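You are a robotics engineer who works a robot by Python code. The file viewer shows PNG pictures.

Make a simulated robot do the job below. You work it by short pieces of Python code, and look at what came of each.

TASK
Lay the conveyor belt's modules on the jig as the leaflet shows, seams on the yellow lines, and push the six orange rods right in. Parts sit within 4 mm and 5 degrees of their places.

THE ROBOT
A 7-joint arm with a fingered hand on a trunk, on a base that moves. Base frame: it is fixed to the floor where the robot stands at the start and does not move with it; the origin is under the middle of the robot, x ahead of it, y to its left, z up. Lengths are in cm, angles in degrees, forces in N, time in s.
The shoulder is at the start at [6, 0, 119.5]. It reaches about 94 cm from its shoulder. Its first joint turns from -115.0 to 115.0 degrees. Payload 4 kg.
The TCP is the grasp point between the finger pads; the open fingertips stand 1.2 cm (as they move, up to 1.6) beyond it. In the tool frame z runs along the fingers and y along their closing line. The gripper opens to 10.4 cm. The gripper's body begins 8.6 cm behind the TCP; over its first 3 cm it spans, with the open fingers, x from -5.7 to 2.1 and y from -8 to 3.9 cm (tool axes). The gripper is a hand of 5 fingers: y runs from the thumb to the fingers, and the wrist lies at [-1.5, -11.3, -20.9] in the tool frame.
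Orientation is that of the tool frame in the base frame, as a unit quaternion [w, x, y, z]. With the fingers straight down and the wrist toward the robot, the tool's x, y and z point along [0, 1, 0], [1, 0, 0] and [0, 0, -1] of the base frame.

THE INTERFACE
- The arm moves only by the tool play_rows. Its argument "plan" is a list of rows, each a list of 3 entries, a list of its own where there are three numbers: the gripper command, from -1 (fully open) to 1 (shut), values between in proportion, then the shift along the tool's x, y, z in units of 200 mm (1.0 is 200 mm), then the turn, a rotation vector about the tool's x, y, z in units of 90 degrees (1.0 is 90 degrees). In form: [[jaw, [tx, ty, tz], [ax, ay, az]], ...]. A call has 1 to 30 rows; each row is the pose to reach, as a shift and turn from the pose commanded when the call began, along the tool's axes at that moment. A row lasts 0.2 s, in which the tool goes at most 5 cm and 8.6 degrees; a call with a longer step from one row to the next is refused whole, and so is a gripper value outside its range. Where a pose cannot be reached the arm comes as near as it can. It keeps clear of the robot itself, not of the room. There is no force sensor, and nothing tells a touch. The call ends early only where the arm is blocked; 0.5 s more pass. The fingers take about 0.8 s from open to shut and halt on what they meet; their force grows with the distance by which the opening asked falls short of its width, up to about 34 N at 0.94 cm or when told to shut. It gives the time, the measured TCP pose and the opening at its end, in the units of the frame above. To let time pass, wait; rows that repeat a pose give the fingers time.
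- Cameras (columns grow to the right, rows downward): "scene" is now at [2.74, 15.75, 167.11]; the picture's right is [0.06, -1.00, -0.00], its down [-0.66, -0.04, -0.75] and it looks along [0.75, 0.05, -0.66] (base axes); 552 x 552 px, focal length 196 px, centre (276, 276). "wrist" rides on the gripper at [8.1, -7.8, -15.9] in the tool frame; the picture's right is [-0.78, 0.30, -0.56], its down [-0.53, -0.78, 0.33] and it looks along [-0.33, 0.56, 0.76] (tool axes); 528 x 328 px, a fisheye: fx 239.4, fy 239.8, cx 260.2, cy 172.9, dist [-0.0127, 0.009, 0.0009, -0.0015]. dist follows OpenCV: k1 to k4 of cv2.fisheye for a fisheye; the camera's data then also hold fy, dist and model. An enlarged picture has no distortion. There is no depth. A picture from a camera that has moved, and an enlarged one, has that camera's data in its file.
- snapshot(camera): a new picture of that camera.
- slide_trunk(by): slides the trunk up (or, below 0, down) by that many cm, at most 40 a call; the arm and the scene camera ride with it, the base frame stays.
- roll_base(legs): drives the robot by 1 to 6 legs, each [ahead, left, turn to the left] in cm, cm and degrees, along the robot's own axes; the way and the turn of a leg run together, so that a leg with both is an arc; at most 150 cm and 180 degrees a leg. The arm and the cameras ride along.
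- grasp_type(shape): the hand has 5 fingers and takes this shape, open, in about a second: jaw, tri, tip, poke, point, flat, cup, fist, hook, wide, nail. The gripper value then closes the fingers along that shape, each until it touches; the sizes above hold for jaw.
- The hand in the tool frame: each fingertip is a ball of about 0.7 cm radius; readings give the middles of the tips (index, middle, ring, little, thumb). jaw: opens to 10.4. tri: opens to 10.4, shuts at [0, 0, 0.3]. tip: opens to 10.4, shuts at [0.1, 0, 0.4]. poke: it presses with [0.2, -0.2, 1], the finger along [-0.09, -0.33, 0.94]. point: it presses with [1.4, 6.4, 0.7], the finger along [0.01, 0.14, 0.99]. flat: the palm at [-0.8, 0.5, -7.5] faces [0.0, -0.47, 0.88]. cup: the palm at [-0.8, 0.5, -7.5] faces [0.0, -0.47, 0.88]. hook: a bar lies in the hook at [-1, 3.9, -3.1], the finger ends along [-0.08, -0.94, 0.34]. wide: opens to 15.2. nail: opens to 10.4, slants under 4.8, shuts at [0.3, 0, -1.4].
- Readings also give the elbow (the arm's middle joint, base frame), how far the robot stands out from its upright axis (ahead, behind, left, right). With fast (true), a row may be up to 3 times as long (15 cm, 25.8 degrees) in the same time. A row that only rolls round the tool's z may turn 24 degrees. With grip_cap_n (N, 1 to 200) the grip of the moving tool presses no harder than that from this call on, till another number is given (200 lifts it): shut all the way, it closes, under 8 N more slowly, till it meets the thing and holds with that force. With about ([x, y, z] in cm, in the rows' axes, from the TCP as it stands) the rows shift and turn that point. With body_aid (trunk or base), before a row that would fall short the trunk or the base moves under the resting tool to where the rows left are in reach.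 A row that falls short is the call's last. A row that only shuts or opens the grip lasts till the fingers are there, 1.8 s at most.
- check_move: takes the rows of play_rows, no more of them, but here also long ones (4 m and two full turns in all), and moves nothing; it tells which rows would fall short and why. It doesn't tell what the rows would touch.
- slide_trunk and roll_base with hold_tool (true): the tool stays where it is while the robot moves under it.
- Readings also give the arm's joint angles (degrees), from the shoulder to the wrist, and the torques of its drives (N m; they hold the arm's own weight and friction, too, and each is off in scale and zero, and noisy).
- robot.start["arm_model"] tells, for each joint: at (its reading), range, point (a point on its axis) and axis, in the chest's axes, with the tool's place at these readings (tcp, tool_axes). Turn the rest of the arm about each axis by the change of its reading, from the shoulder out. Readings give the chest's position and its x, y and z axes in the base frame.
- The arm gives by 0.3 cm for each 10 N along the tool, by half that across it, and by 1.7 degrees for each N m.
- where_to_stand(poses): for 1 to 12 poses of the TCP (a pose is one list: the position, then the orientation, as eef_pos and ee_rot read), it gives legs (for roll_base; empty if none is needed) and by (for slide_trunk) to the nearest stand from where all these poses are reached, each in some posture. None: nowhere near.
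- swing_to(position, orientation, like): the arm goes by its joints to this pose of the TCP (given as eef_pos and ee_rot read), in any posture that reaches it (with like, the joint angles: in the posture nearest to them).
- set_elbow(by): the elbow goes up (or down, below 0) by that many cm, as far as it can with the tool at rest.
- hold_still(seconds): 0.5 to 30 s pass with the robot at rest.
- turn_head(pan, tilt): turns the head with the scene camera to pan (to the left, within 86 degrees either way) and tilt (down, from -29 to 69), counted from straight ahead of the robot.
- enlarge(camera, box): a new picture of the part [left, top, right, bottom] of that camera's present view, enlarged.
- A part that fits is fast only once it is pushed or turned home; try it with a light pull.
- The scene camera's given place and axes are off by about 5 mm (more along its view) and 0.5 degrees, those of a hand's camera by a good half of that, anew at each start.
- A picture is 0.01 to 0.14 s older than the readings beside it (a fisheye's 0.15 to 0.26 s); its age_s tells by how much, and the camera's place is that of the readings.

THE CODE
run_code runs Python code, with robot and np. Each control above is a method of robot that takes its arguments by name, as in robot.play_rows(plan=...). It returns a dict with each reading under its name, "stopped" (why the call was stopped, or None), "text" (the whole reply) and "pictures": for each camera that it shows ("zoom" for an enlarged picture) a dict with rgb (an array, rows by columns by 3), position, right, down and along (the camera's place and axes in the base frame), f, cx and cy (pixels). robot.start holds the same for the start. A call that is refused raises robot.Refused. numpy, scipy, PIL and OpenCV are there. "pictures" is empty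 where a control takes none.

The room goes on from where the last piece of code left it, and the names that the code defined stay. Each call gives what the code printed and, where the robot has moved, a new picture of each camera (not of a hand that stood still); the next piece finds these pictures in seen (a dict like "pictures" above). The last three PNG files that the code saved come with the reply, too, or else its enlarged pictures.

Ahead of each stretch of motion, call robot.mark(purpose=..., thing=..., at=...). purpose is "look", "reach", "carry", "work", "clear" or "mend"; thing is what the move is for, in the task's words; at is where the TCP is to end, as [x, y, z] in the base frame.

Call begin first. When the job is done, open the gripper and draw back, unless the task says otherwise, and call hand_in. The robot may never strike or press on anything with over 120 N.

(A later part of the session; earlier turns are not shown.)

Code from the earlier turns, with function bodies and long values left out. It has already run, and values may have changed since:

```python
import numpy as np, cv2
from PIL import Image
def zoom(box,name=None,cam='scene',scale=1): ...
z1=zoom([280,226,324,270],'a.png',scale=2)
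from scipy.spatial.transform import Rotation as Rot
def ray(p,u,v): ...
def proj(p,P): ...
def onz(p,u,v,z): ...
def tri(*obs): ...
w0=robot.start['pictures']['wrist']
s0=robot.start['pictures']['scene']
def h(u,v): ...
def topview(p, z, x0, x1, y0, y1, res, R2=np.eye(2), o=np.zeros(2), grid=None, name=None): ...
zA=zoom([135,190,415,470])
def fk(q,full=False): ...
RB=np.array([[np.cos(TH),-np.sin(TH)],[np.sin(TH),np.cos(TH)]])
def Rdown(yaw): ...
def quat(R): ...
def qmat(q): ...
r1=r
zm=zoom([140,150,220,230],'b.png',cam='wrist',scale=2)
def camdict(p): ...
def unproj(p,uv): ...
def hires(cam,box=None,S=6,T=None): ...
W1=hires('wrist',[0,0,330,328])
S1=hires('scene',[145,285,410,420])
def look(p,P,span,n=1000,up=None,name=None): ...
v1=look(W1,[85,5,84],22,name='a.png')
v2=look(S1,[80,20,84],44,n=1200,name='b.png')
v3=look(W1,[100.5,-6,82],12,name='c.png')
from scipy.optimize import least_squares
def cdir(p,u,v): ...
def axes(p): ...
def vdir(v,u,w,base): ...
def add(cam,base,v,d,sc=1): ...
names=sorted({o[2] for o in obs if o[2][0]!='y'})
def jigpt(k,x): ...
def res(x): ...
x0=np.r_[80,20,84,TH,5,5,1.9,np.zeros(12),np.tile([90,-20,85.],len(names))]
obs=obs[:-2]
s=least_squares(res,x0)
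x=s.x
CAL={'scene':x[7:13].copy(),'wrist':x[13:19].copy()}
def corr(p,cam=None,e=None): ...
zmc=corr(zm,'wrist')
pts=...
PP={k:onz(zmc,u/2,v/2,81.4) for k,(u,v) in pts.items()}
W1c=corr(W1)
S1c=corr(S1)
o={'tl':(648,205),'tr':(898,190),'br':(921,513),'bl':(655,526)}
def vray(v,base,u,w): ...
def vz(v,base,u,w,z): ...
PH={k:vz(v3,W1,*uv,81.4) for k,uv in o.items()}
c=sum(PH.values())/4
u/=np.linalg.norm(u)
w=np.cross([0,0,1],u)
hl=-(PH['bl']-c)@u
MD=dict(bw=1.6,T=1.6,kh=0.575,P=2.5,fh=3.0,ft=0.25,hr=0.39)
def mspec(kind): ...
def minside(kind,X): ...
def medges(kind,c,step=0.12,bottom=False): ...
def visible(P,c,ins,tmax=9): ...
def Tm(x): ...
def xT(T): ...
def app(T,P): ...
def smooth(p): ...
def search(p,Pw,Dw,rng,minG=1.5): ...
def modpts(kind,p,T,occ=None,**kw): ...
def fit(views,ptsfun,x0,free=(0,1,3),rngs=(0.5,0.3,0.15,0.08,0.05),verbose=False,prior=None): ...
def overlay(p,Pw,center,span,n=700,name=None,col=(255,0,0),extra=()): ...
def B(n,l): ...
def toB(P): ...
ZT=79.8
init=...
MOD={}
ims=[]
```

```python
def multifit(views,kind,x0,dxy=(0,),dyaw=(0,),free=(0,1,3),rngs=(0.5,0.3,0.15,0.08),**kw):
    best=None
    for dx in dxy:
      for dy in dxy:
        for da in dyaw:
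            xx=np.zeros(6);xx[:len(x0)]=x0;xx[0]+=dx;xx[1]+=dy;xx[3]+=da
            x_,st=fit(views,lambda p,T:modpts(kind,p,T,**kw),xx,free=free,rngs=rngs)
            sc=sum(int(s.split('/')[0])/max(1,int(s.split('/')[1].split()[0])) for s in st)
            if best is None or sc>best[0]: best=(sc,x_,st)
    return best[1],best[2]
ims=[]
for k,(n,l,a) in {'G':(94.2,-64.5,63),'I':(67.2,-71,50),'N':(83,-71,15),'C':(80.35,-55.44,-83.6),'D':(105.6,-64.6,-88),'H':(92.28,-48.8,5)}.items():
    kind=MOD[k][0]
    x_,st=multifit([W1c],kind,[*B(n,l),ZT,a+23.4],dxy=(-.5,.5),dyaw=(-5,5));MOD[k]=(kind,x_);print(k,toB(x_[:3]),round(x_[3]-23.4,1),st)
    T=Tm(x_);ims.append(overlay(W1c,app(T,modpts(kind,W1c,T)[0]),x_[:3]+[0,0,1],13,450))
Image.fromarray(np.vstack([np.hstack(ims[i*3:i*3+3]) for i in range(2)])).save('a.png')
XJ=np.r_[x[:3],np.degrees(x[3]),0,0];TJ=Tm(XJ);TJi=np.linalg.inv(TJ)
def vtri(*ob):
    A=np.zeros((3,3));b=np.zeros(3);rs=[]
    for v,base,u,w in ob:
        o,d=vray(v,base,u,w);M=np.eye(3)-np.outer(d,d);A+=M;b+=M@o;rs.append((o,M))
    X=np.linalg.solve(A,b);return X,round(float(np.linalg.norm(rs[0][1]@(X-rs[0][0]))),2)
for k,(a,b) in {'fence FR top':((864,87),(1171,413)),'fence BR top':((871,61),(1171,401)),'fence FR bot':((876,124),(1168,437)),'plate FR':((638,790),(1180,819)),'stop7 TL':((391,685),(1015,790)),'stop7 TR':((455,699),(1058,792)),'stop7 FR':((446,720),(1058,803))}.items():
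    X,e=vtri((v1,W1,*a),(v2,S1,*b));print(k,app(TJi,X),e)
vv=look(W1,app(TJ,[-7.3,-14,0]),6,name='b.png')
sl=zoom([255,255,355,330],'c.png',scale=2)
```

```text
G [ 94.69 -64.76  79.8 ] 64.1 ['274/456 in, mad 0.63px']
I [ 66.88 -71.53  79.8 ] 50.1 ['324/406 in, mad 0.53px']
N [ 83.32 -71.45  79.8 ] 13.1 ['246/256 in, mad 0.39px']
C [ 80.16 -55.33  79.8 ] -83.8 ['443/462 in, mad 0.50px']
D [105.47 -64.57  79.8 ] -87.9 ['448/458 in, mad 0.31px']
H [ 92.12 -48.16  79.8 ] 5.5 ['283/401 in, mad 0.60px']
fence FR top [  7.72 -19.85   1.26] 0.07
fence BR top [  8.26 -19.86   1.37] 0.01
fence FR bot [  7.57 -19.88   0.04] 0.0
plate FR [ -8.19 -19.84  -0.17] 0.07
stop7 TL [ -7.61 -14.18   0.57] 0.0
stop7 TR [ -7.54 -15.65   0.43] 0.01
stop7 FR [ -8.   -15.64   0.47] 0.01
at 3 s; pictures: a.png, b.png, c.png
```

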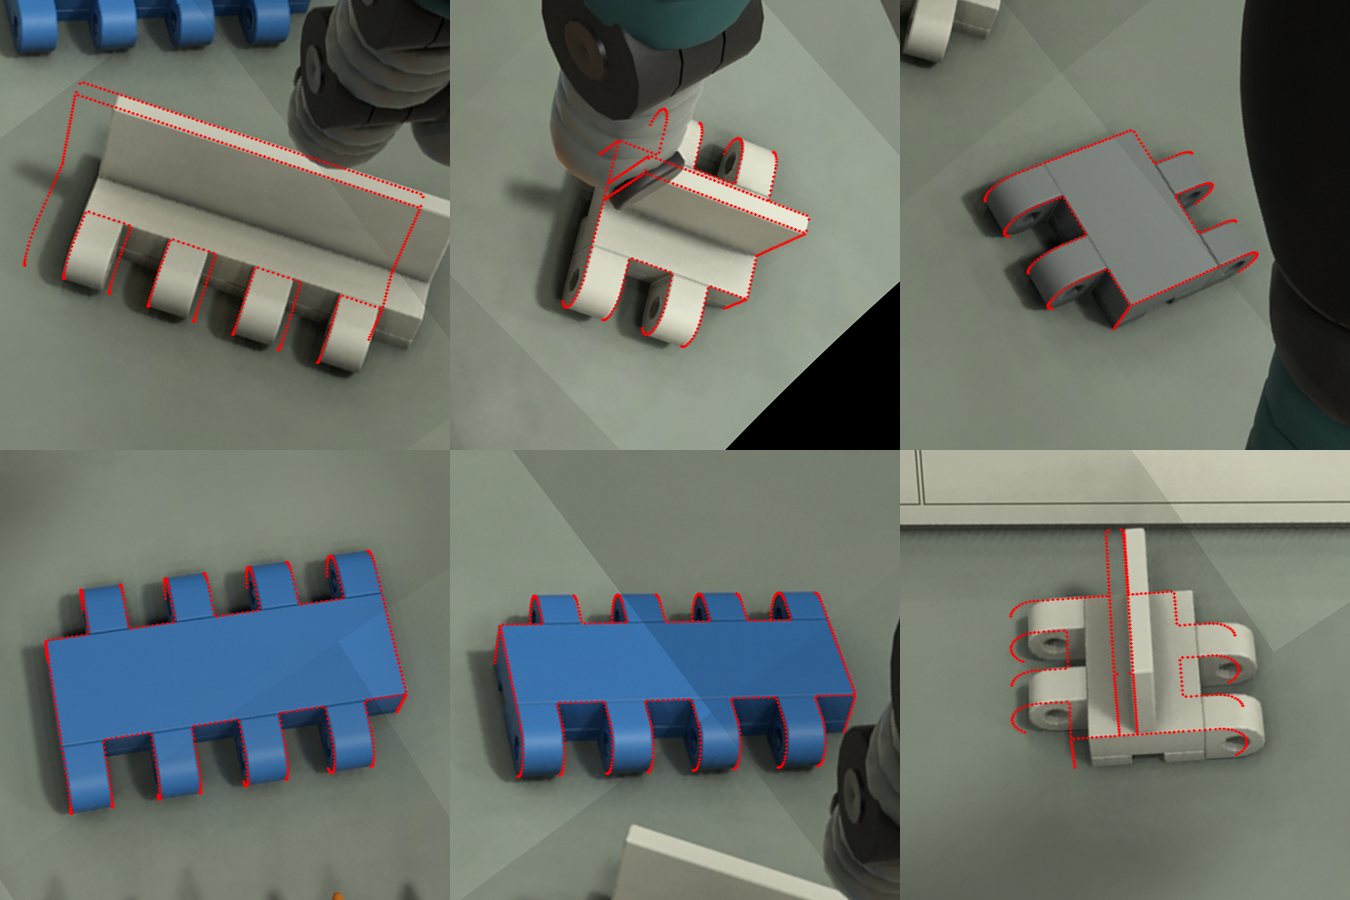

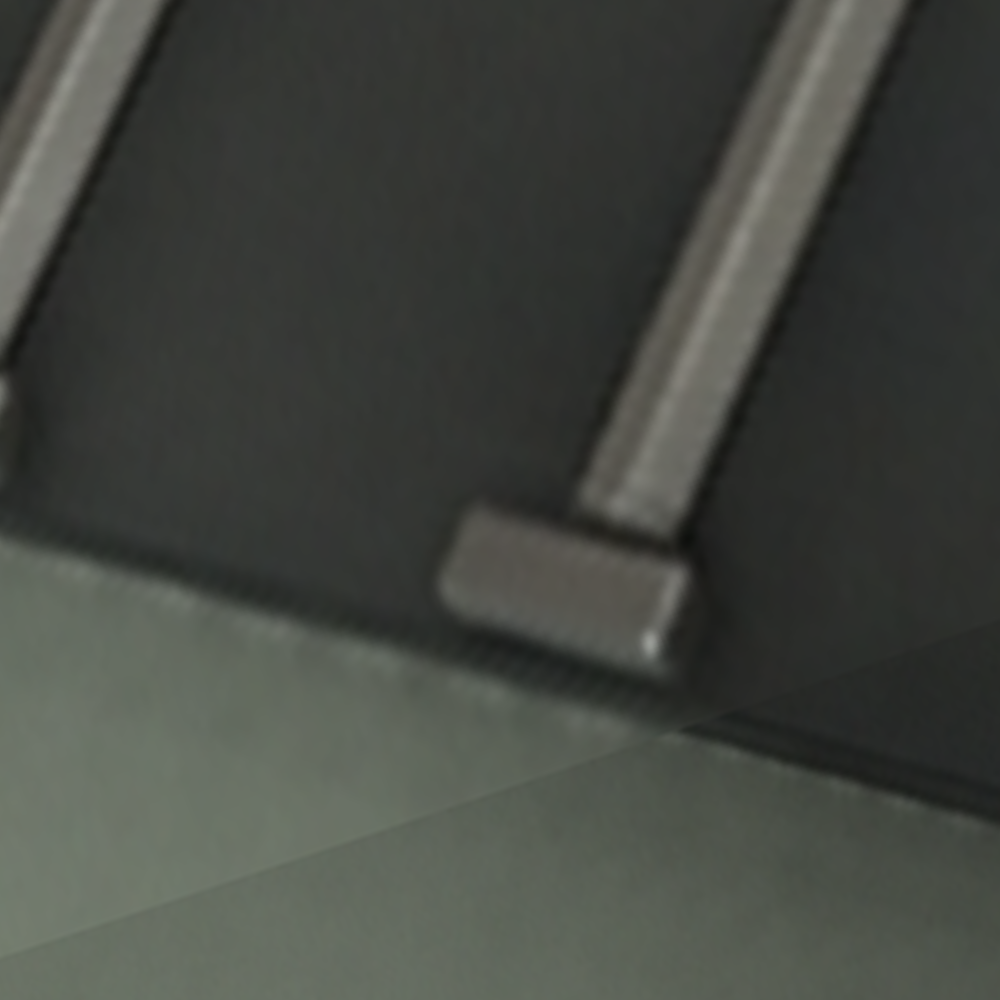

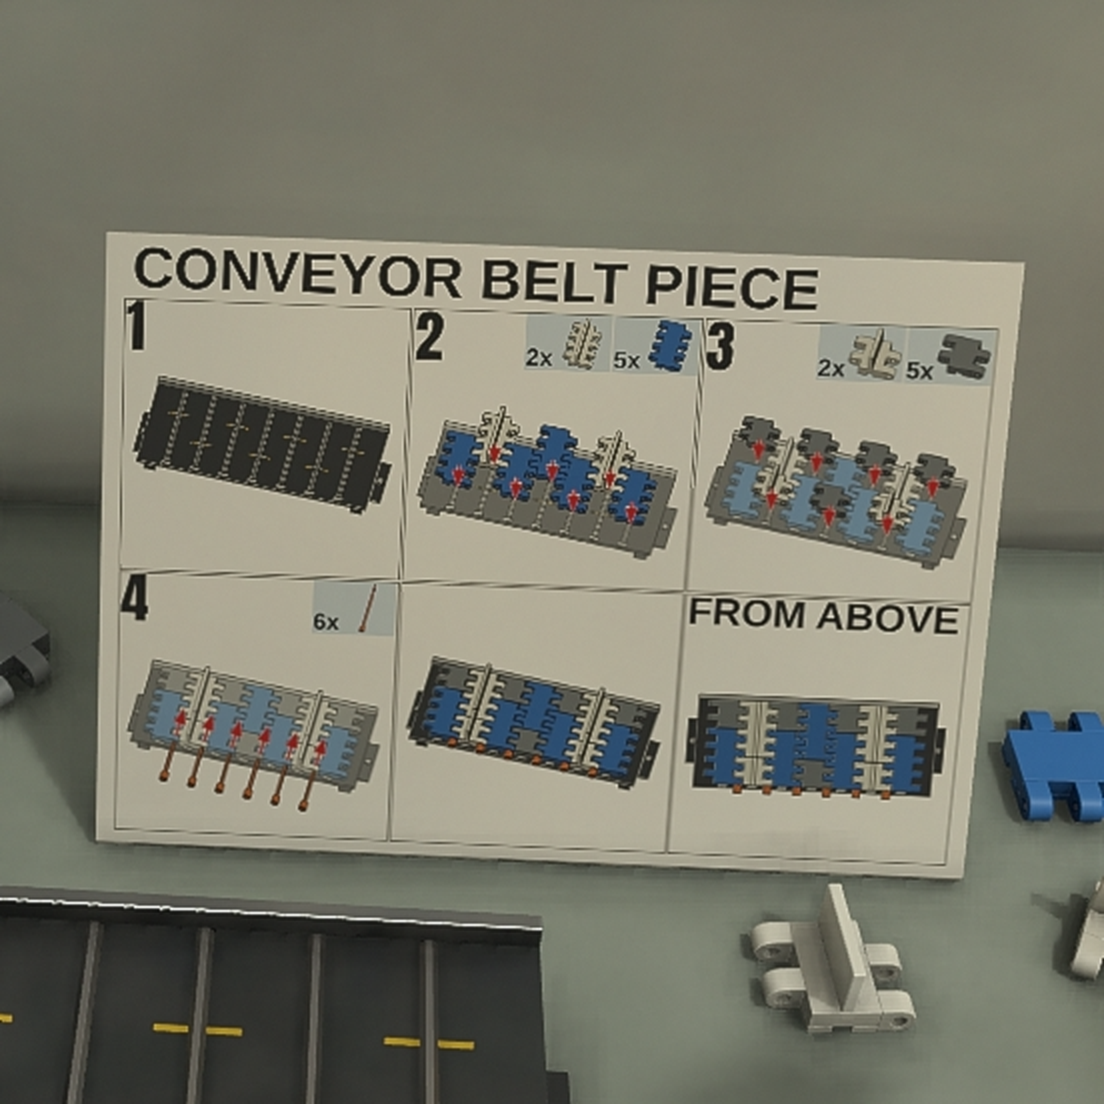

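```python
for k,(n,l,a) in {'G':(94.2,-65.8,64),'H':(92.15,-48.7,5)}.items():
    kind=MOD[k][0]
    x_,st=multifit([W1c],kind,[*B(n,l),ZT,a+23.4],dxy=(-.2,0,.2),rngs=(.25,.15,.08));MOD[k]=(kind,x_);print(k,toB(x_[:3]),round(x_[3]-23.4,1),st)
slc=corr(sl,'scene');z1c=corr(zA,'scene')
for k,uv in {'BL':(96,840),'BR':(963,878)}.items(): print(k,toB(onz(slc,uv[0]/2,uv[1]/2,ZT+.1)))
# first scene picture (box 250..330 x 215..295) gave the top corners
za=dict(z1);za.update(f=1352.2,cx=179.4,cy=420.9);zac=corr(za,'scene')
for k,(a,b) in {'TL':((107,232),(63,149)),'TR':((1025,263),(475,73)),'BL':((96,840),(123,470)),'BR':((963,878),(511,372))}.items():
    X,e=tri((slc,a[0]/2,a[1]/2),(zac,*b));print(k,toB(X),e)
print('base back left',toB(onz(zac,64,353,ZT)))
hz=zoom([365,300,455,390],'a.png',scale=2)
hzc=corr(hz,'scene')
Tt=np.eye(4);Tt[:3,:3]=qmat(r1['ee_rot']);Tt[:3,3]=r1['eef_pos']
im=np.ascontiguousarray(np.array(Image.open('a.png')))
for P in r1['fingertips']+[[8.1,-7.8,-15.9],[-1.5,-11.3,-20.9],[0,0,0]]:
    u,v=proj(hzc,app(Tt,P))*2;cv2.circle(im,(int(u),int(v)),4,(255,0,0),-1)
Image.fromarray(im).save('a.png')
vf=look(W1,app(Tt,[0,0,-1]),20,up=Tt[:3,1]);im=np.ascontiguousarray(vf['rgb'])
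for P in r1['fingertips']:
    Pw=app(Tt,P);u,v=proj(vf,Pw);cv2.circle(im,(int(u),int(v)),int(0.7*vf['f']/((Pw-vf['position'])@vf['along'])),(255,0,0),1)
Image.fromarray(im).save('b.png')
```

```text
G [ 94.21 -65.79  79.8 ] 64.4 ['420/458 in, mad 0.57px']
H [ 92.18 -48.69  79.8 ] 4.7 ['367/401 in, mad 0.60px']
BL [ 98.09 -13.93  79.9 ]
BR [ 98.81 -56.15  79.9 ]
TL [112.27 -13.79 106.66] [0.004301448356319754, 0.004301448356295043]
TR [113.01 -55.57 106.67] [0.016209818242474944, 0.01620981824248112]
BL [ 97.66 -14.    80.49] [0.011820795213272802, 0.011820795213287346]
BR [ 98.47 -55.99  80.35] [0.0035490416333605183, 0.0035490416333448095]
base back left [117.46 -13.95  79.8 ]
at 3 s; pictures: a.png, b.png
```

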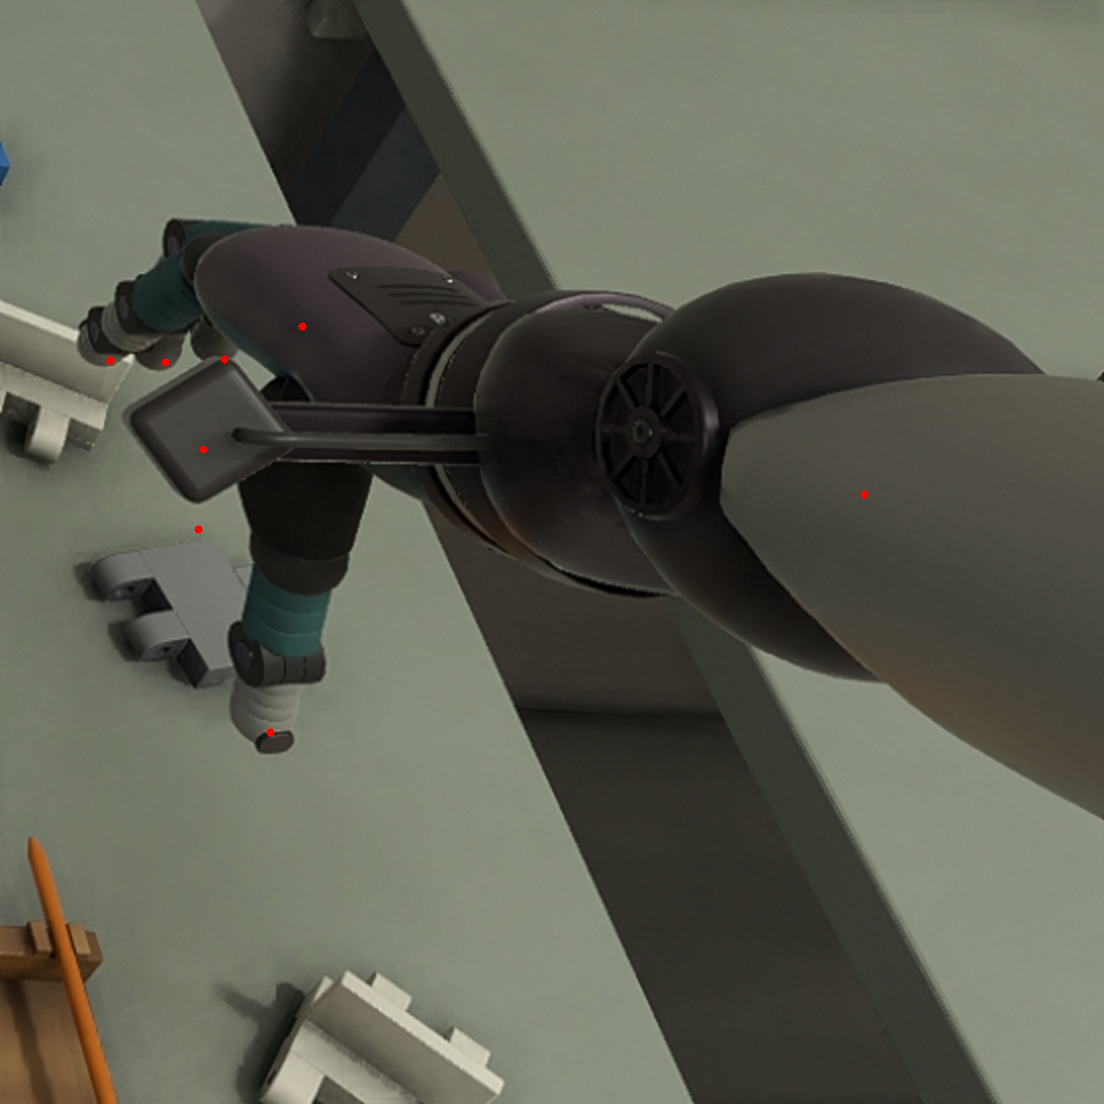

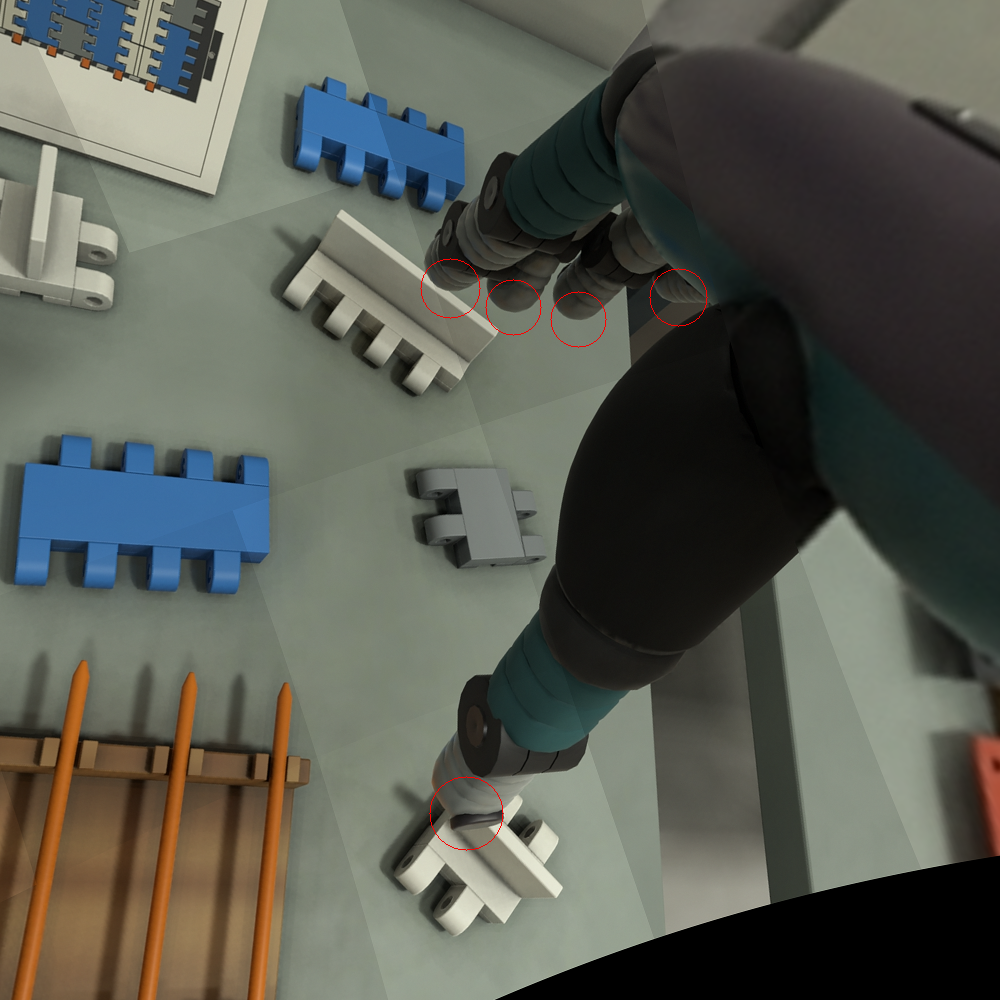

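```python
hz2=zoom([368,320,392,344]);hz2['cam']='scene';hz2['cx']-=.5;hz2['cy']-=.5
hz3=zoom([376,344,400,368]);hz3['cam']='scene';hz3['cx']-=.5;hz3['cy']-=.5
def showtips(p,center,span,tips,Tt,n=600,up=None):
    v=look(p,center,span,n,up=up);im=np.ascontiguousarray(np.clip(v['rgb']*1.6,0,255).astype(np.uint8))
    for P in tips:
        Pw=app(Tt,P);u,w=proj(v,Pw);cv2.circle(im,(int(u),int(w)),int(0.7*v['f']/((Pw-v['position'])@v['along'])),(255,0,0),1)
    return v,im
ft=r1['fingertips']
va,ia=showtips(corr(hz2),app(Tt,ft[1]),7,ft,Tt)
vb,ib=showtips(corr(hz3),app(Tt,ft[4]),7,ft,Tt)
vc,ic=showtips(W1c,app(Tt,ft[1]),7,ft,Tt)
vd,id_=showtips(W1c,app(Tt,ft[4]),7,ft,Tt)
Image.fromarray(np.vstack([np.hstack([ia,ib]),np.hstack([ic,id_])])).save('a.png')
```

```text
at 3 s; pictures: a.png
```

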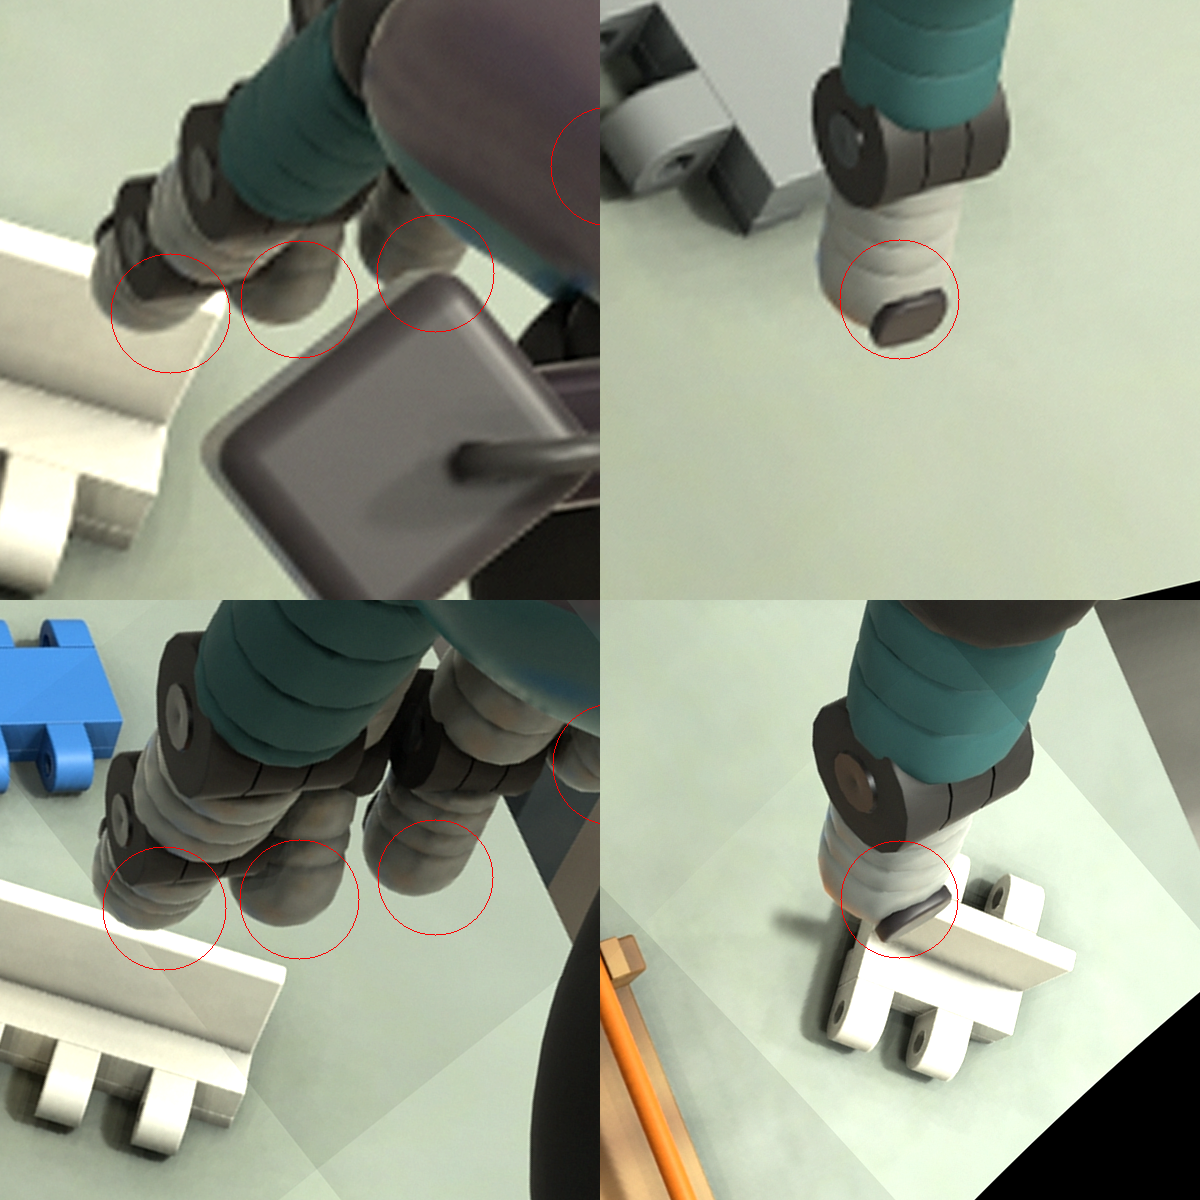

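```python
def vd_(v,base,u,w):
    o,d=ray(v,u,w);return axes(corr(base)).T@d
tipobs=[('scene',hz2,0,vd_(va,hz2,148,275)),('scene',hz2,1,vd_(va,hz2,284,268)),('scene',hz3,4,vd_(vb,hz3,280,268)),
('wrist',W1,0,vd_(vc,W1,152,270)),('wrist',W1,1,vd_(vc,W1,287,268)),('wrist',W1,2,vd_(vc,W1,420,239)),('wrist',W1,4,vd_(vd,W1,283,272))]
def res2(x):
    out=list(res(x)*2)
    out[-12:]=list(np.array(out[-12:])/2)
    for cam,b,k,d in tipobs:
        e=x[7:13] if cam=='scene' else x[13:19]
        A=axes(b);o=b['position']+A@e[:3];A=A@Rot.from_rotvec(e[3:]).as_matrix()
        q=A.T@(app(Tt,ft[k])-o);D=np.linalg.norm(q);out+=list((q/D-d)*D/0.1)
    return np.array(out)
s=least_squares(res2,x);x2=s.x
print(x2[:3],np.degrees(x2[3]),x2[4:7]);print(x2[7:10],np.degrees(x2[10:13]),x2[13:16],np.degrees(x2[16:19]));print(np.sqrt(np.mean(s.fun**2)),s.fun[-21:].reshape(-1,3))
print(np.sqrt(np.diag(np.linalg.inv(s.jac.T@s.jac)))[:19])
print('wrist offset in tool frame',Tt[:3,:3].T@axes(W1)@x2[13:16])
Tti=np.linalg.inv(Tt);print(app(Tti,W1['position']),Tti[:3,:3]@axes(W1))
```

```text
[81.46 18.75 84.42] 23.438378870803643 [4.98 4.99 1.89]
[ 0.52  0.   -0.12] [ 0.48  0.26 -0.05] [-0.17  0.37  0.07] [-0.45 -0.12  0.29]
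0.5221012403964509 [[ 0.41  0.6  -0.36]
 [-0.22 -0.21  0.17]
 [ 0.32 -0.22 -0.09]
 [-0.48  0.06  0.02]
 [-0.04 -0.48 -0.01]
 [-0.28  0.38  0.04]
 [ 0.31  0.17 -0.05]]
[0.08 0.05 0.16 0.   0.   0.01 0.01 0.17 0.17 0.12 0.   0.   0.   0.05 0.05 0.16 0.   0.   0.  ]
wrist offset in tool frame [-0.09 -0.29  0.27]
[  8.05  -7.5  -15.91] [[-0.78 -0.53 -0.34]
 [ 0.3  -0.78  0.55]
 [-0.56  0.33  0.76]]
at 3 s; pictures: none, as the robot has not moved
```

```python
np.set_printoptions(precision=3)
for nm,p in [('r1',r1['pictures']['wrist']),('W1',W1),('seen',seen['wrist'])]:
    print(nm,p['position'],app(Tti,p['position']),(Tti[:3,:3]@axes(p)).T.ravel())
T00=np.eye(4);T00[:3,:3]=qmat(robot.start['ee_rot']);T00[:3,3]=robot.start['eef_pos']
print(app(np.linalg.inv(T00),w0['position']),(T00[:3,:3].T@axes(w0)).T.ravel())
print(r1['eef_pos'],r1['ee_rot'],r1['pictures']['scene']['position'],S1['position'])
def chestT(r):
    T=np.eye(4);A=np.array(r['chest axes']).T;U,_,Vt=np.linalg.svd(A);T[:3,:3]=U@Vt;T[:3,3]=r['chest position'];return T
for r_ in(robot.start,r1):
    Tf=chestT(r_)@fk(r_['joint angles']);print(Tf[:3,3],np.array(r_['eef_pos']),app(np.linalg.inv(chestT(r_)),r_['pictures']['scene']['position']),app(np.linalg.inv(chestT(r_)),r_['pictures']['wrist']['position']))
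c=robot.check_move(plan=[[-1,[0,0,0.1],[0,0,0]]]);print(c)
```

```text
Traceback (most recent call last):
  File "code19", line 3, in <module>
    for nm,p in [('r1',r1['pictures']['wrist']),('W1',W1),('seen',seen['wrist'])]:
                       ~~~~~~~~~~~~~~^^^^^^^^^
KeyError: 'wrist'
at 3 s; pictures: none, as the robot has not moved
```

```python
print(r1['pictures'].keys(),seen.keys())
for nm,p in [('W1',W1),('seen',seen['wrist'])]:
    print(nm,p['position'],app(Tti,p['position']),(Tti[:3,:3]@axes(p)).T.ravel())
T00=np.eye(4);T00[:3,:3]=qmat(robot.start['ee_rot']);T00[:3,3]=robot.start['eef_pos']
print(app(np.linalg.inv(T00),w0['position']),(T00[:3,:3].T@axes(w0)).T.ravel())
print(r1['eef_pos'],r1['ee_rot'],S1['position'])
def chestT(r):
    T=np.eye(4);A=np.array(r['chest axes']).T;U,_,Vt=np.linalg.svd(A);T[:3,:3]=U@Vt;T[:3,3]=r['chest position'];return T
for r_,s_,w_ in((robot.start,s0,w0),(r1,S1,W1)):
    Ci=np.linalg.inv(chestT(r_));Tf=chestT(r_)@fk(r_['joint angles']);print(Tf[:3,3],np.array(r_['eef_pos']),app(Ci,s_['position']),app(Ci,w_['position']))
c=robot.check_move(plan=[[-1,[0,0,0.1],[0,0,0]]]);print(c)
```

```text
dict_keys([]) dict_keys(['scene', 'wrist'])
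W1 [ 79.81 -21.3  120.4 ] [  8.054  -7.495 -15.91 ] [-0.777  0.296 -0.556 -0.533 -0.779  0.331 -0.335  0.553  0.763]
seen [ 79.81 -21.3  120.4 ] [  8.054  -7.495 -15.91 ] [-0.777  0.296 -0.556 -0.533 -0.779  0.331 -0.335  0.553  0.763]
[  7.938  -7.682 -15.81 ] [-0.777  0.296 -0.556 -0.535 -0.776  0.334 -0.332  0.557  0.761]
[89.92, -25.64, 104.49] [0.0, 0.546, 0.838, 0.0] [ 40.07  -8.95 167.11]
[ 41.662 -19.591 104.443] [ 41.74 -19.44 104.54] [ 2.666 15.859 47.685] [ 34.03  -11.39    0.952]
[ 89.965 -25.647 104.589] [ 89.92 -25.64 104.49] [ 2.644 15.788 47.589] [ 34.084 -11.494   0.889]
{'stopped': None, 'text': 'every row is in reach\nfingertips at the last pose, as now bent (base frame): [[95.0, -22.8, 102.2], [95.8, -24.3, 102.1], [96.5, -25.8, 102.5], [96.9, -27.3, 104.4], [84.6, -28.0, 102.3]]', 'every row is in reach': '', 'fingertips at the last pose, as now bent (base frame)': [[95.0, -22.8, 102.2], [95.8, -24.3, 102.1], [96.5, -25.8, 102.5], [96.9, -27.3, 104.4], [84.6, -28.0, 102.3]], 'pictures': {}}
at 3 s; pictures: scene, wrist
```

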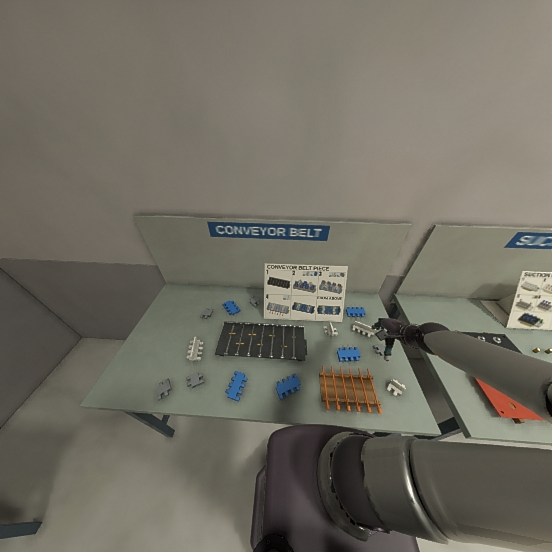

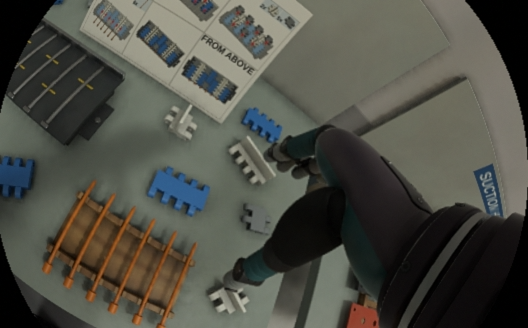

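```python
CAL={'scene':x2[7:13].copy(),'wrist':x2[13:19].copy()}
W1c=corr(W1);S1c=corr(S1)
XJ=np.r_[x2[:3],np.degrees(x2[3]),0,0];TJ=Tm(XJ)
# camera in the tool frame (calibrated)
XC=np.eye(4);XC[:3,:3]=Tti[:3,:3]@axes(W1c);XC[:3,3]=app(Tti,W1c['position']);print(XC)
def hires(cam,box=None,S=6,T=None):
    rr=robot.snapshot(camera=cam);b=rr['pictures'][cam];p=camdict(b);H,W=b['rgb'].shape[:2]
    big=cv2.resize(b['rgb'],(W*S,H*S),interpolation=cv2.INTER_CUBIC)
    T=T or (72 if cam=='wrist' else 88)
    if box is None: box=[0,0,W,H]
    l,t,r_,bt=[int(round(v)) for v in box];l=max(l,0);t=max(t,0);r_=min(r_,W);bt=min(bt,H)
    nx=int(np.ceil((r_-l)/T));ny=int(np.ceil((bt-t)/T))
    xs=np.linspace(l,r_,nx+1).round().astype(int);ys=np.linspace(t,bt,ny+1).round().astype(int)
    for i in range(nx):
        for j in range(ny):
            a,c,e,g=xs[i],ys[j],xs[i+1],ys[j+1]
            try: z=robot.enlarge(camera=cam,box=[float(max(a-2,0)),float(max(c-2,0)),float(min(e+2,W)),float(min(g+2,H))])['pictures']['zoom']
            except robot.Refused as ex: continue
            U,V=np.meshgrid((np.arange(a*S,e*S)+.5)/S,(np.arange(c*S,g*S)+.5)/S)
            d=unproj(p,np.stack([U,V],-1))
            u=z['f']*d[...,0]/d[...,2]+z['cx']-.5;v=z['f']*d[...,1]/d[...,2]+z['cy']-.5
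            ok=(u>=0)&(v>=0)&(u<=z['rgb'].shape[1]-1)&(v<=z['rgb'].shape[0]-1)&(d[...,2]>0.05)
            im=cv2.remap(z['rgb'],u.astype(np.float32),v.astype(np.float32),cv2.INTER_CUBIC,borderMode=cv2.BORDER_REPLICATE).astype(np.float32)
            sub=big[c*S:g*S,a*S:e*S]
            ga=(cv2.GaussianBlur(sub.astype(np.float32),(0,0),25)+3)/(cv2.GaussianBlur(im,(0,0),25)+3)
            if sub.max(2).min()<3: ga=np.ones(3)*np.median(ga[sub.max(2)>20]) if (sub.max(2)>20).any() else np.ones(3)
            im=np.clip(im*ga,0,255).astype(np.uint8);sub[ok]=im[ok]
    q=dict(p);q['rgb']=big;q['cam']=cam
    for k in('f','fy'):
        if k in q:q[k]=q[k]*S
    q['cx']=p['cx']*S-.5;q['cy']=p['cy']*S-.5
    return q
for k in MOD:
    kind,x_=MOD[k];x_=x_.copy()
    vs=[S1c] if k in 'ABEFJKLM' else [W1c] if k in 'NG' else [S1c,W1c]
    x_[:2]+=[-.15,-.15];x_[2]=79.55
    x_,st=multifit(vs,kind,x_,dxy=(-.15,.15),free=(0,1,3) if len(vs)==1 else (0,1,2,3),rngs=(.25,.15,.08));MOD[k]=(kind,x_);print(k,toB(x_[:3]),round(x_[3]-23.4,1),st)
robot.mark(purpose='reach',thing='long blue module',at=[float(MOD['D'][1][0]),float(MOD['D'][1][1]),81.0])
r=robot.grasp_type(shape='tri');print(r['text'])
```

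```text
[[ -0.78   -0.526  -0.338   7.964]
 [  0.293  -0.785   0.546  -7.79 ]
 [ -0.553   0.327   0.766 -15.639]
 [  0.      0.      0.      1.   ]]
A [63.278 -6.816 79.55 ] -13.6 ['458/462 in, mad 0.23px']
B [ 64.476 -27.904  79.55 ] -61.7 ['442/466 in, mad 0.19px']
C [ 79.752 -55.46   79.893] -84.0 ['449/466 in, mad 0.40px', '346/462 in, mad 0.82px']
D [105.129 -64.778  79.582] -88.1 ['450/462 in, mad 0.41px', '448/458 in, mad 0.40px']
E [103.662   5.02   79.55 ] 40.4 ['443/450 in, mad 0.24px']
F [77.088 15.819 79.55 ] 10.3 ['638/684 in, mad 0.43px']
G [ 93.864 -65.978  79.55 ] 64.2 ['418/458 in, mad 0.58px']
H [ 91.735 -48.873  79.765] 4.7 ['351/395 in, mad 0.64px', '358/378 in, mad 0.65px']
I [ 66.522 -71.405  80.065] 50.1 ['327/371 in, mad 0.34px', '266/406 in, mad 0.77px']
J [60.022 22.274 79.55 ] -53.2 ['251/256 in, mad 0.24px']
K [64.21  10.885 79.55 ] 29.3 ['253/268 in, mad 0.33px']
L [98.604 17.524 79.55 ] 85.5 ['249/258 in, mad 0.26px']
M [109.336  -7.385  79.55 ] -43.8 ['260/268 in, mad 0.13px']
N [ 82.958 -71.612  79.55 ] 12.9 ['247/256 in, mad 0.40px']
t: 4.0
eef_pos: [89.97, -25.66, 104.48]
ee_rot: [0.0, 0.546, 0.838, 0.0]
finger_gap: 10.19
shape: tri
fingertips: [[0.89, 5.81, 0.3], [-0.92, 5.83, 0.42], [-2.49, -0.74, -4.96], [-3.71, -0.87, -5.54], [0.05, -5.88, 0.17]]
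joint angles: [96.4, 34.9, 66.5, 124.2, -36.7, 12.6, -8.8]
joint torques: [0.41, -10.96, 3.84, -4.33, 0.04, -0.85, 0.0]
elbow: [55.4, -41.06, 148.15]
trunk travel left (down, up): [-77.5, 21.5]
robot x, y, heading: [43.74, -24.29, 23.8]
stands out: [49.3, 27.6, 27.6, 27.9]
chest position: [44.07, -24.51, 119.48]
chest axes: [[0.9157, 0.4018, -0.0005], [-0.4018, 0.9157, 0.0004], [0.0006, -0.0002, 1.0]]
head pan, tilt: [3.6, 41.5]
at 4 s; pictures: scene, wrist
```

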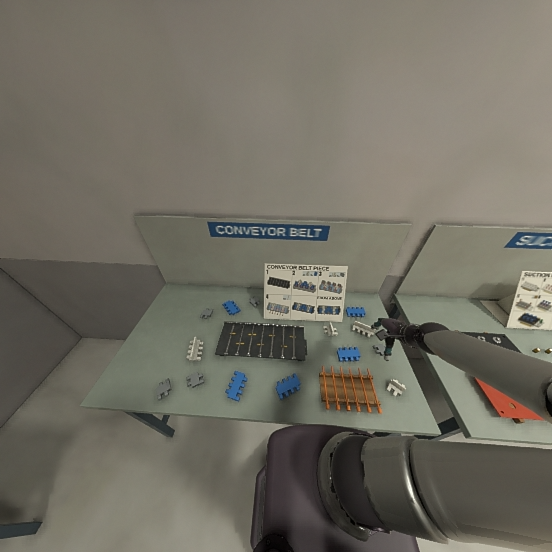

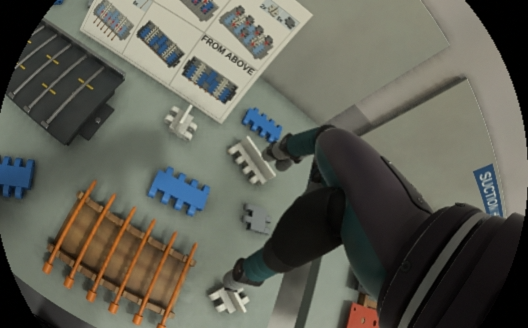

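```python
inv=np.linalg.inv
def Tread(r):
    T=np.eye(4);T[:3,:3]=qmat(r['ee_rot']);T[:3,3]=r['eef_pos'];return T
def Tpose(pos,yaw):
    T=np.eye(4);T[:3,:3]=Rdown(yaw);T[:3,3]=pos;return T
def tyaw(T): return np.degrees(np.arctan2(T[1,1],T[0,1]))
def dT(A,Bm):
    """B relative to A: world shift, world rotvec (deg)"""
    return np.r_[Bm[:3,3]-A[:3,3],np.degrees(Rot.from_matrix(Bm[:3,:3]@A[:3,:3].T).as_rotvec())]
def gap2j(g): return float(np.clip(1-2*g/10.4,-1,1))
class St: pass
st_=St();st_.T=Tpose([89.95,-25.65,104.5],23.75);st_.j=-1.0;st_.r=r;st_.log=[]
def mkrows(Ts,jaw=None,v=4.2,w=7.5,blend=2.0,acc=1.6,vend=None,jspan=(0,0.6)):
    T0_=st_.T;K=[T0_]+list(Ts)
    # dense path, metric: rows needed at full speed
    pos=[];rv=[];Rprev=np.eye(3)
    X=[]
    for A,Bm in zip(K[:-1],K[1:]):
        d=Rot.from_matrix(A[:3,:3].T@Bm[:3,:3]).as_rotvec();L=max(np.linalg.norm(Bm[:3,3]-A[:3,3]),np.degrees(np.linalg.norm(d))*v/w,1e-3)
        n=max(int(L/0.05),2)
        for t in np.linspace(0,1,n,endpoint=False):
            R=T0_[:3,:3].T@A[:3,:3]@Rot.from_rotvec(d*t).as_matrix()
            X.append(np.r_[T0_[:3,:3].T@(A[:3,3]+(Bm[:3,3]-A[:3,3])*t-T0_[:3,3]),Rot.from_matrix(R).as_rotvec()])
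    E=inv(T0_)@K[-1];X.append(np.r_[E[:3,3],Rot.from_matrix(E[:3,:3]).as_rotvec()]);X=np.array(X)
    if len(K)>2 and blend>0:
        sg=blend/0.05/2;m=min(int(sg*4),len(X)-1)
        Xp=np.vstack([2*X[0]-X[m:0:-1],X,2*X[-1]-X[-2:-m-2:-1]])
        from scipy.ndimage import gaussian_filter1d
        Xs=gaussian_filter1d(Xp,min(sg,m/4),axis=0,mode='nearest')[m:-m];Xs[0]=X[0];Xs[-1]=X[-1];X=Xs
    ds=np.maximum(np.linalg.norm(np.diff(X[:,:3],axis=0),axis=1),np.degrees(np.linalg.norm(np.diff(X[:,3:],axis=0),axis=1))*v/w)+1e-9
    s=np.r_[0,np.cumsum(ds)];Ltot=s[-1];sm=(s[1:]+s[:-1])/2
    vend=vend or min(0.5,v)
    vel=np.minimum(v,np.minimum(np.sqrt(2*acc*sm+min(0.8,v)**2),np.sqrt(2*acc*0.6*(Ltot-sm)+vend**2)))
    tt=np.r_[0,np.cumsum(ds/vel)];n=max(int(np.ceil(tt[-1])),1)
    rows=[];j1=st_.j if jaw is None else jaw
    for i in range(1,n+1):
        t=tt[-1]*i/n;x=np.array([np.interp(t,tt,X[:,k]) for k in range(6)])
        f=np.clip((i/n-jspan[0])/(jspan[1]-jspan[0]),0,1)
        rows.append([float(st_.j+(j1-st_.j)*f),[float(a) for a in x[:3]/20],[float(a) for a in np.degrees(x[3:])/90]])
    return rows
def play(rows,Tend,**kw):
    r=robot.play_rows(plan=rows,**kw);st_.r=r;st_.j=rows[-1][0];st_.T=Tend.copy()
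    d=dT(Tend,Tread(r));st_.log.append((Tend.copy(),Tread(r),r['joint angles']))
    print('rows',len(rows),'t',r['t'],'stopped',r['stopped'],'read-cmd',d.round(2),'gap',r['finger_gap'],'q',r['joint angles'])
    if r['stopped'] or 'short' in r['text']: print(r['text']);raise RuntimeError('stopped')
    return r
def go(Ts,jaw=None,check=True,cap=None,**kw):
    if isinstance(Ts,np.ndarray): Ts=[Ts]
    rows=mkrows(Ts,jaw,**kw);assert len(rows)<=30,len(rows)
    if check:
        c=robot.check_move(plan=rows)
        if 'every row is in reach' not in c['text']: print(c['text']);raise RuntimeError('reach')
    return play(rows,Ts[-1],**({'grip_cap_n':cap} if cap else {}))
def grip(j,cap=None,n=1):
    r=play([[float(j),[0,0,0],[0,0,0]]]*n,st_.T,**({'grip_cap_n':cap} if cap else {}));print('tips',r['fingertips']);return r
def up(T,dz): T=T.copy();T[2,3]+=dz;return T
def mark(p,thing,T): robot.mark(purpose=p,thing=thing,at=[round(float(a),1) for a in T[:3,3]])
kind,xD=MOD['D'];TD=Tm(xD)
Tg=Tpose(app(TD,[0.625,0,1.25]),xD[3]+90)
Th=up(Tg,4.0)
mid=Tpose(np.r_[B(101,-65),92.0],xD[3]+90)
mark('reach','long blue module',Tg)
r=go([mid,Th],jaw=gap2j(8.2),blend=4)
print(r['fingertips'])
```

```text
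rows 13 t 7.8 stopped None read-cmd [ 0.   -0.01 -0.09  0.15  0.45  0.12] gap 8.15 q [42.2, 87.0, 46.6, 44.4, -41.4, 27.9, -18.6]
[[0.75, 4.8, 0.46], [-0.86, 4.84, 0.27], [-2.53, -0.67, -5.61], [-3.69, -0.76, -6.17], [0.03, -4.87, 0.34]]
at 8 s; pictures: scene, wrist
```

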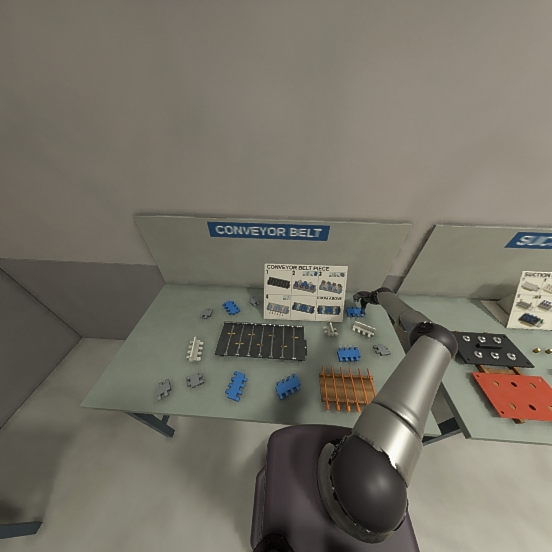

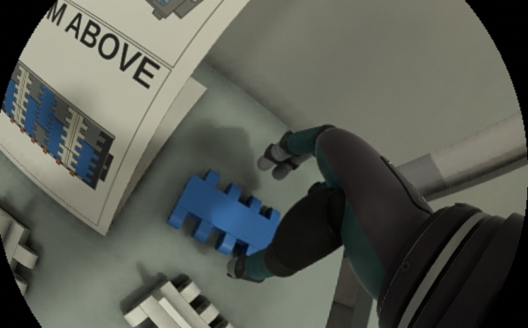

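```python
VIEWS=[]
def setcam(p,T):
    q=dict(p);C=T@XC;q['position']=C[:3,3].copy();q['right'],q['down'],q['along']=C[:3,0],C[:3,1],C[:3,2];q['Tt']=T.copy();return q
def wview(box=(150,120,366,328),tag='',T=None):
    p=hires('wrist',box);p['raw']=camdict({k:p[k] for k in('position','right','down','along')})
    p['tips']=np.array(st_.r['fingertips']);p['r']={k:v for k,v in st_.r.items() if k not in('pictures','text')};p['Tcmd']=st_.T.copy();p['tag']=tag
    smooth(p);q=setcam(p,Tbest(p) if T is None else T);VIEWS.append({k:v for k,v in q.items() if k!='sm'});return q
def Tbest(p):
    # position: mean of commanded and read; orientation: as read
    T=Tread(p['r']);T[:3,3]=(T[:3,3]+p['Tcmd'][:3,3])/2;return T
def capsules(tips):
    t=tips[4];g=-t[1]
    C=[(t+[0,0,-.1],t+[0.05,-0.1+(5.9-g)*-0.12,-2.2],1.05),(t+[0.05,-0.1+(5.9-g)*-0.12,-2.2],np.array([0.1,-(2.9+g*.42),-5.2]),1.3),(np.array([0.1,-(2.9+g*.42),-5.6]),np.array([0,-4.6,-9.5]),1.9)]
    for k in(0,1):
        f=tips[k];C+=[(f,f+[0,0.35+(5.9-f[1])*.17,-2.0],0.9),(f+[0,0.35+(5.9-f[1])*.17,-2.0],np.array([f[0],3.3+f[1]*.45,-4.5]),1.05),(np.array([f[0],3.3+f[1]*.45,-4.5]),np.array([f[0],2.6,-8.6]),1.3)]
    C+=[(np.array([0,2,-9.]),np.array([-0.5,-5,-13.]),2.4)]
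    return C
def handocc(p,Pw,margin=0.12):
    if 'Tt' not in p: return np.ones(len(Pw),bool)
    P=app(inv(p['Tt']),Pw);c=XC[:3,3];ok=np.ones(len(P),bool);d=P-c;L=np.linalg.norm(d,axis=1);d=d/L[:,None]
    for a,b,r_ in capsules(p['tips']):
        for t in np.linspace(0,1,8):
            s=a+(b-a)*t-c;al=d@s;ok&=~((np.linalg.norm(s-d*al[:,None],axis=1)<r_+margin)&(al<L+0.3))
    return ok
def tipmarks(p):
    out=[]
    for f in p['tips'][[0,1,4]]:
        c=app(p['Tt'],f);a=c-p['position'];a/=np.linalg.norm(a);e1=np.cross(a,[0,0,1]);e1/=np.linalg.norm(e1);e2=np.cross(a,e1)
        out+=[c+0.7*(np.cos(t)*e1+np.sin(t)*e2) for t in np.linspace(0,6.28,40)]
    return np.array(out)
def fitmod(p,kind,x0,free=(0,1,2,3,4,5),dxy=(0,),name='a.png',rngs=(.3,.15,.08,.04,.03),show=True,span=15,occ=handocc):
    x_,st=multifit([p],kind,x0,dxy=dxy,free=[i for i in free if i<4],rngs=rngs[:3],occ=occ)
    x_,st=fit([p],lambda p,T:modpts(kind,p,T,occ=occ),x_,free=free,rngs=rngs[2:])
    T=Tm(x_);print(kind,'fit',x_,st)
    if show: overlay(p,app(T,modpts(kind,p,T,occ=occ)[0]),x_[:3]+[0,0,1.5],span,1000,name,extra=[(tipmarks(p),(0,255,0))])
    return x_
p=wview(tag='hover D')
print(xD)
xd=fitmod(p,'bL',xD,dxy=(-.25,.25),span=17)
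print('in tool',xT(inv(p['Tt'])@Tm(xd)))
print('given cam vs mine',p['raw']['position']-p['position'])
```

```text
[122.209 -17.699  79.582 -64.702   0.      0.   ]
bL fit [122.202 -17.669  79.774 -64.787  -0.026  -0.588] ['347/382 in, mad 0.48px']
in tool [   0.63     0.037    5.015 -179.794    0.352  179.755]
given cam vs mine [0.023 0.178 0.294]
at 8 s; pictures: a.png
```

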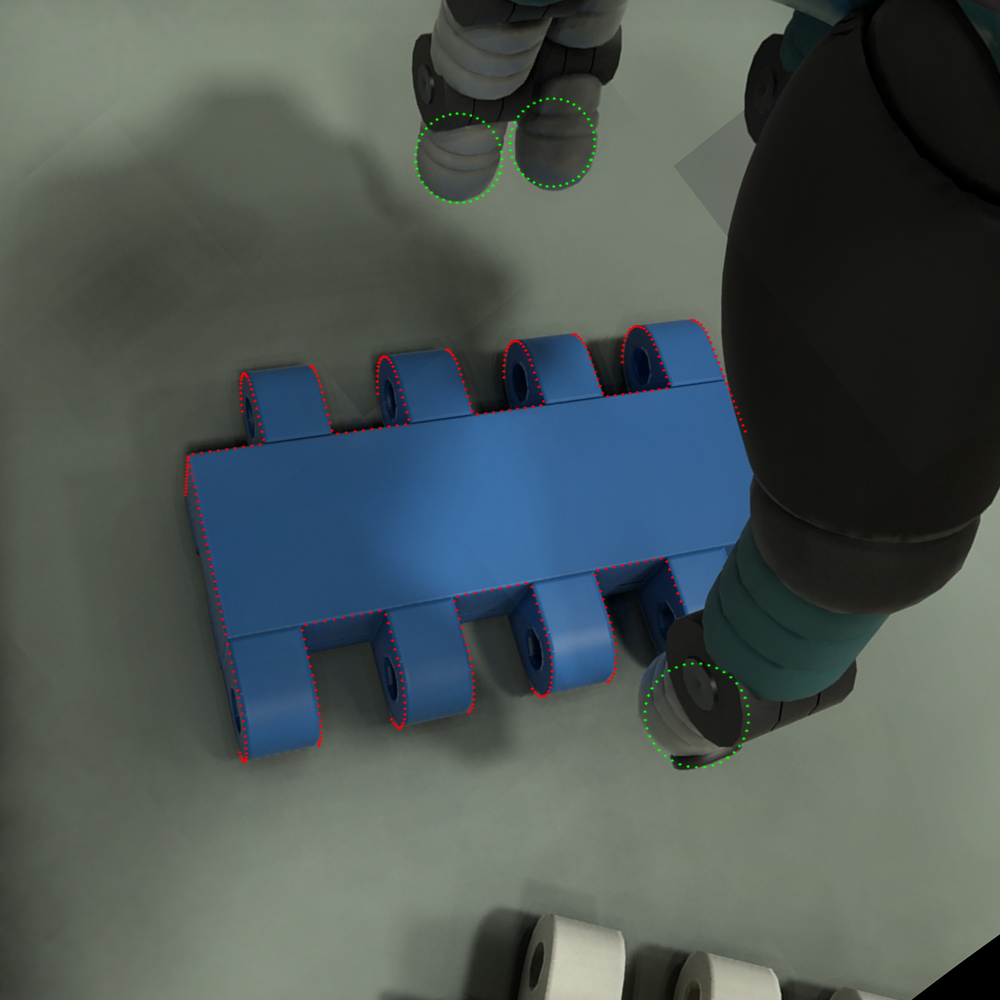

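```python
ZT=79.75
xd[2]=ZT;xd[4:]=0
Tg=Tpose(app(Tm(xd),[0.625,0,1.33]),xd[3]+90)
go(Tg,v=2.0)
r=grip(1,cap=14)
p=wview(tag='grip D')
xg=fitmod(p,'bL',xd,span=14)
print('in tool',xT(inv(p['Tt'])@Tm(xg)))
```

```text
rows 3 t 8.9 stopped None read-cmd [ 0.08 -0.03  0.    0.25  0.39  0.2 ] gap 8.15 q [41.1, 91.6, 46.9, 40.5, -41.0, 26.6, -21.3]
rows 1 t 10.3 stopped None read-cmd [ 0.12  0.01 -0.01  0.12  0.19  0.2 ] gap 6.5 q [41.1, 91.6, 46.9, 40.6, -41.0, 26.3, -21.2]
tips [[0.95, 3.69, 0.45], [-0.9, 3.7, 0.35], [-2.53, -0.67, -5.61], [-3.69, -0.76, -6.17], [0.03, -4.29, 0.32]]
bL fit [122.32  -17.768  79.61  -64.128  -0.162  -0.507] ['284/331 in, mad 0.33px']
in tool [  0.5     0.012   1.467 179.547   0.357 179.614]
at 10 s; pictures: scene, wrist, a.png
```

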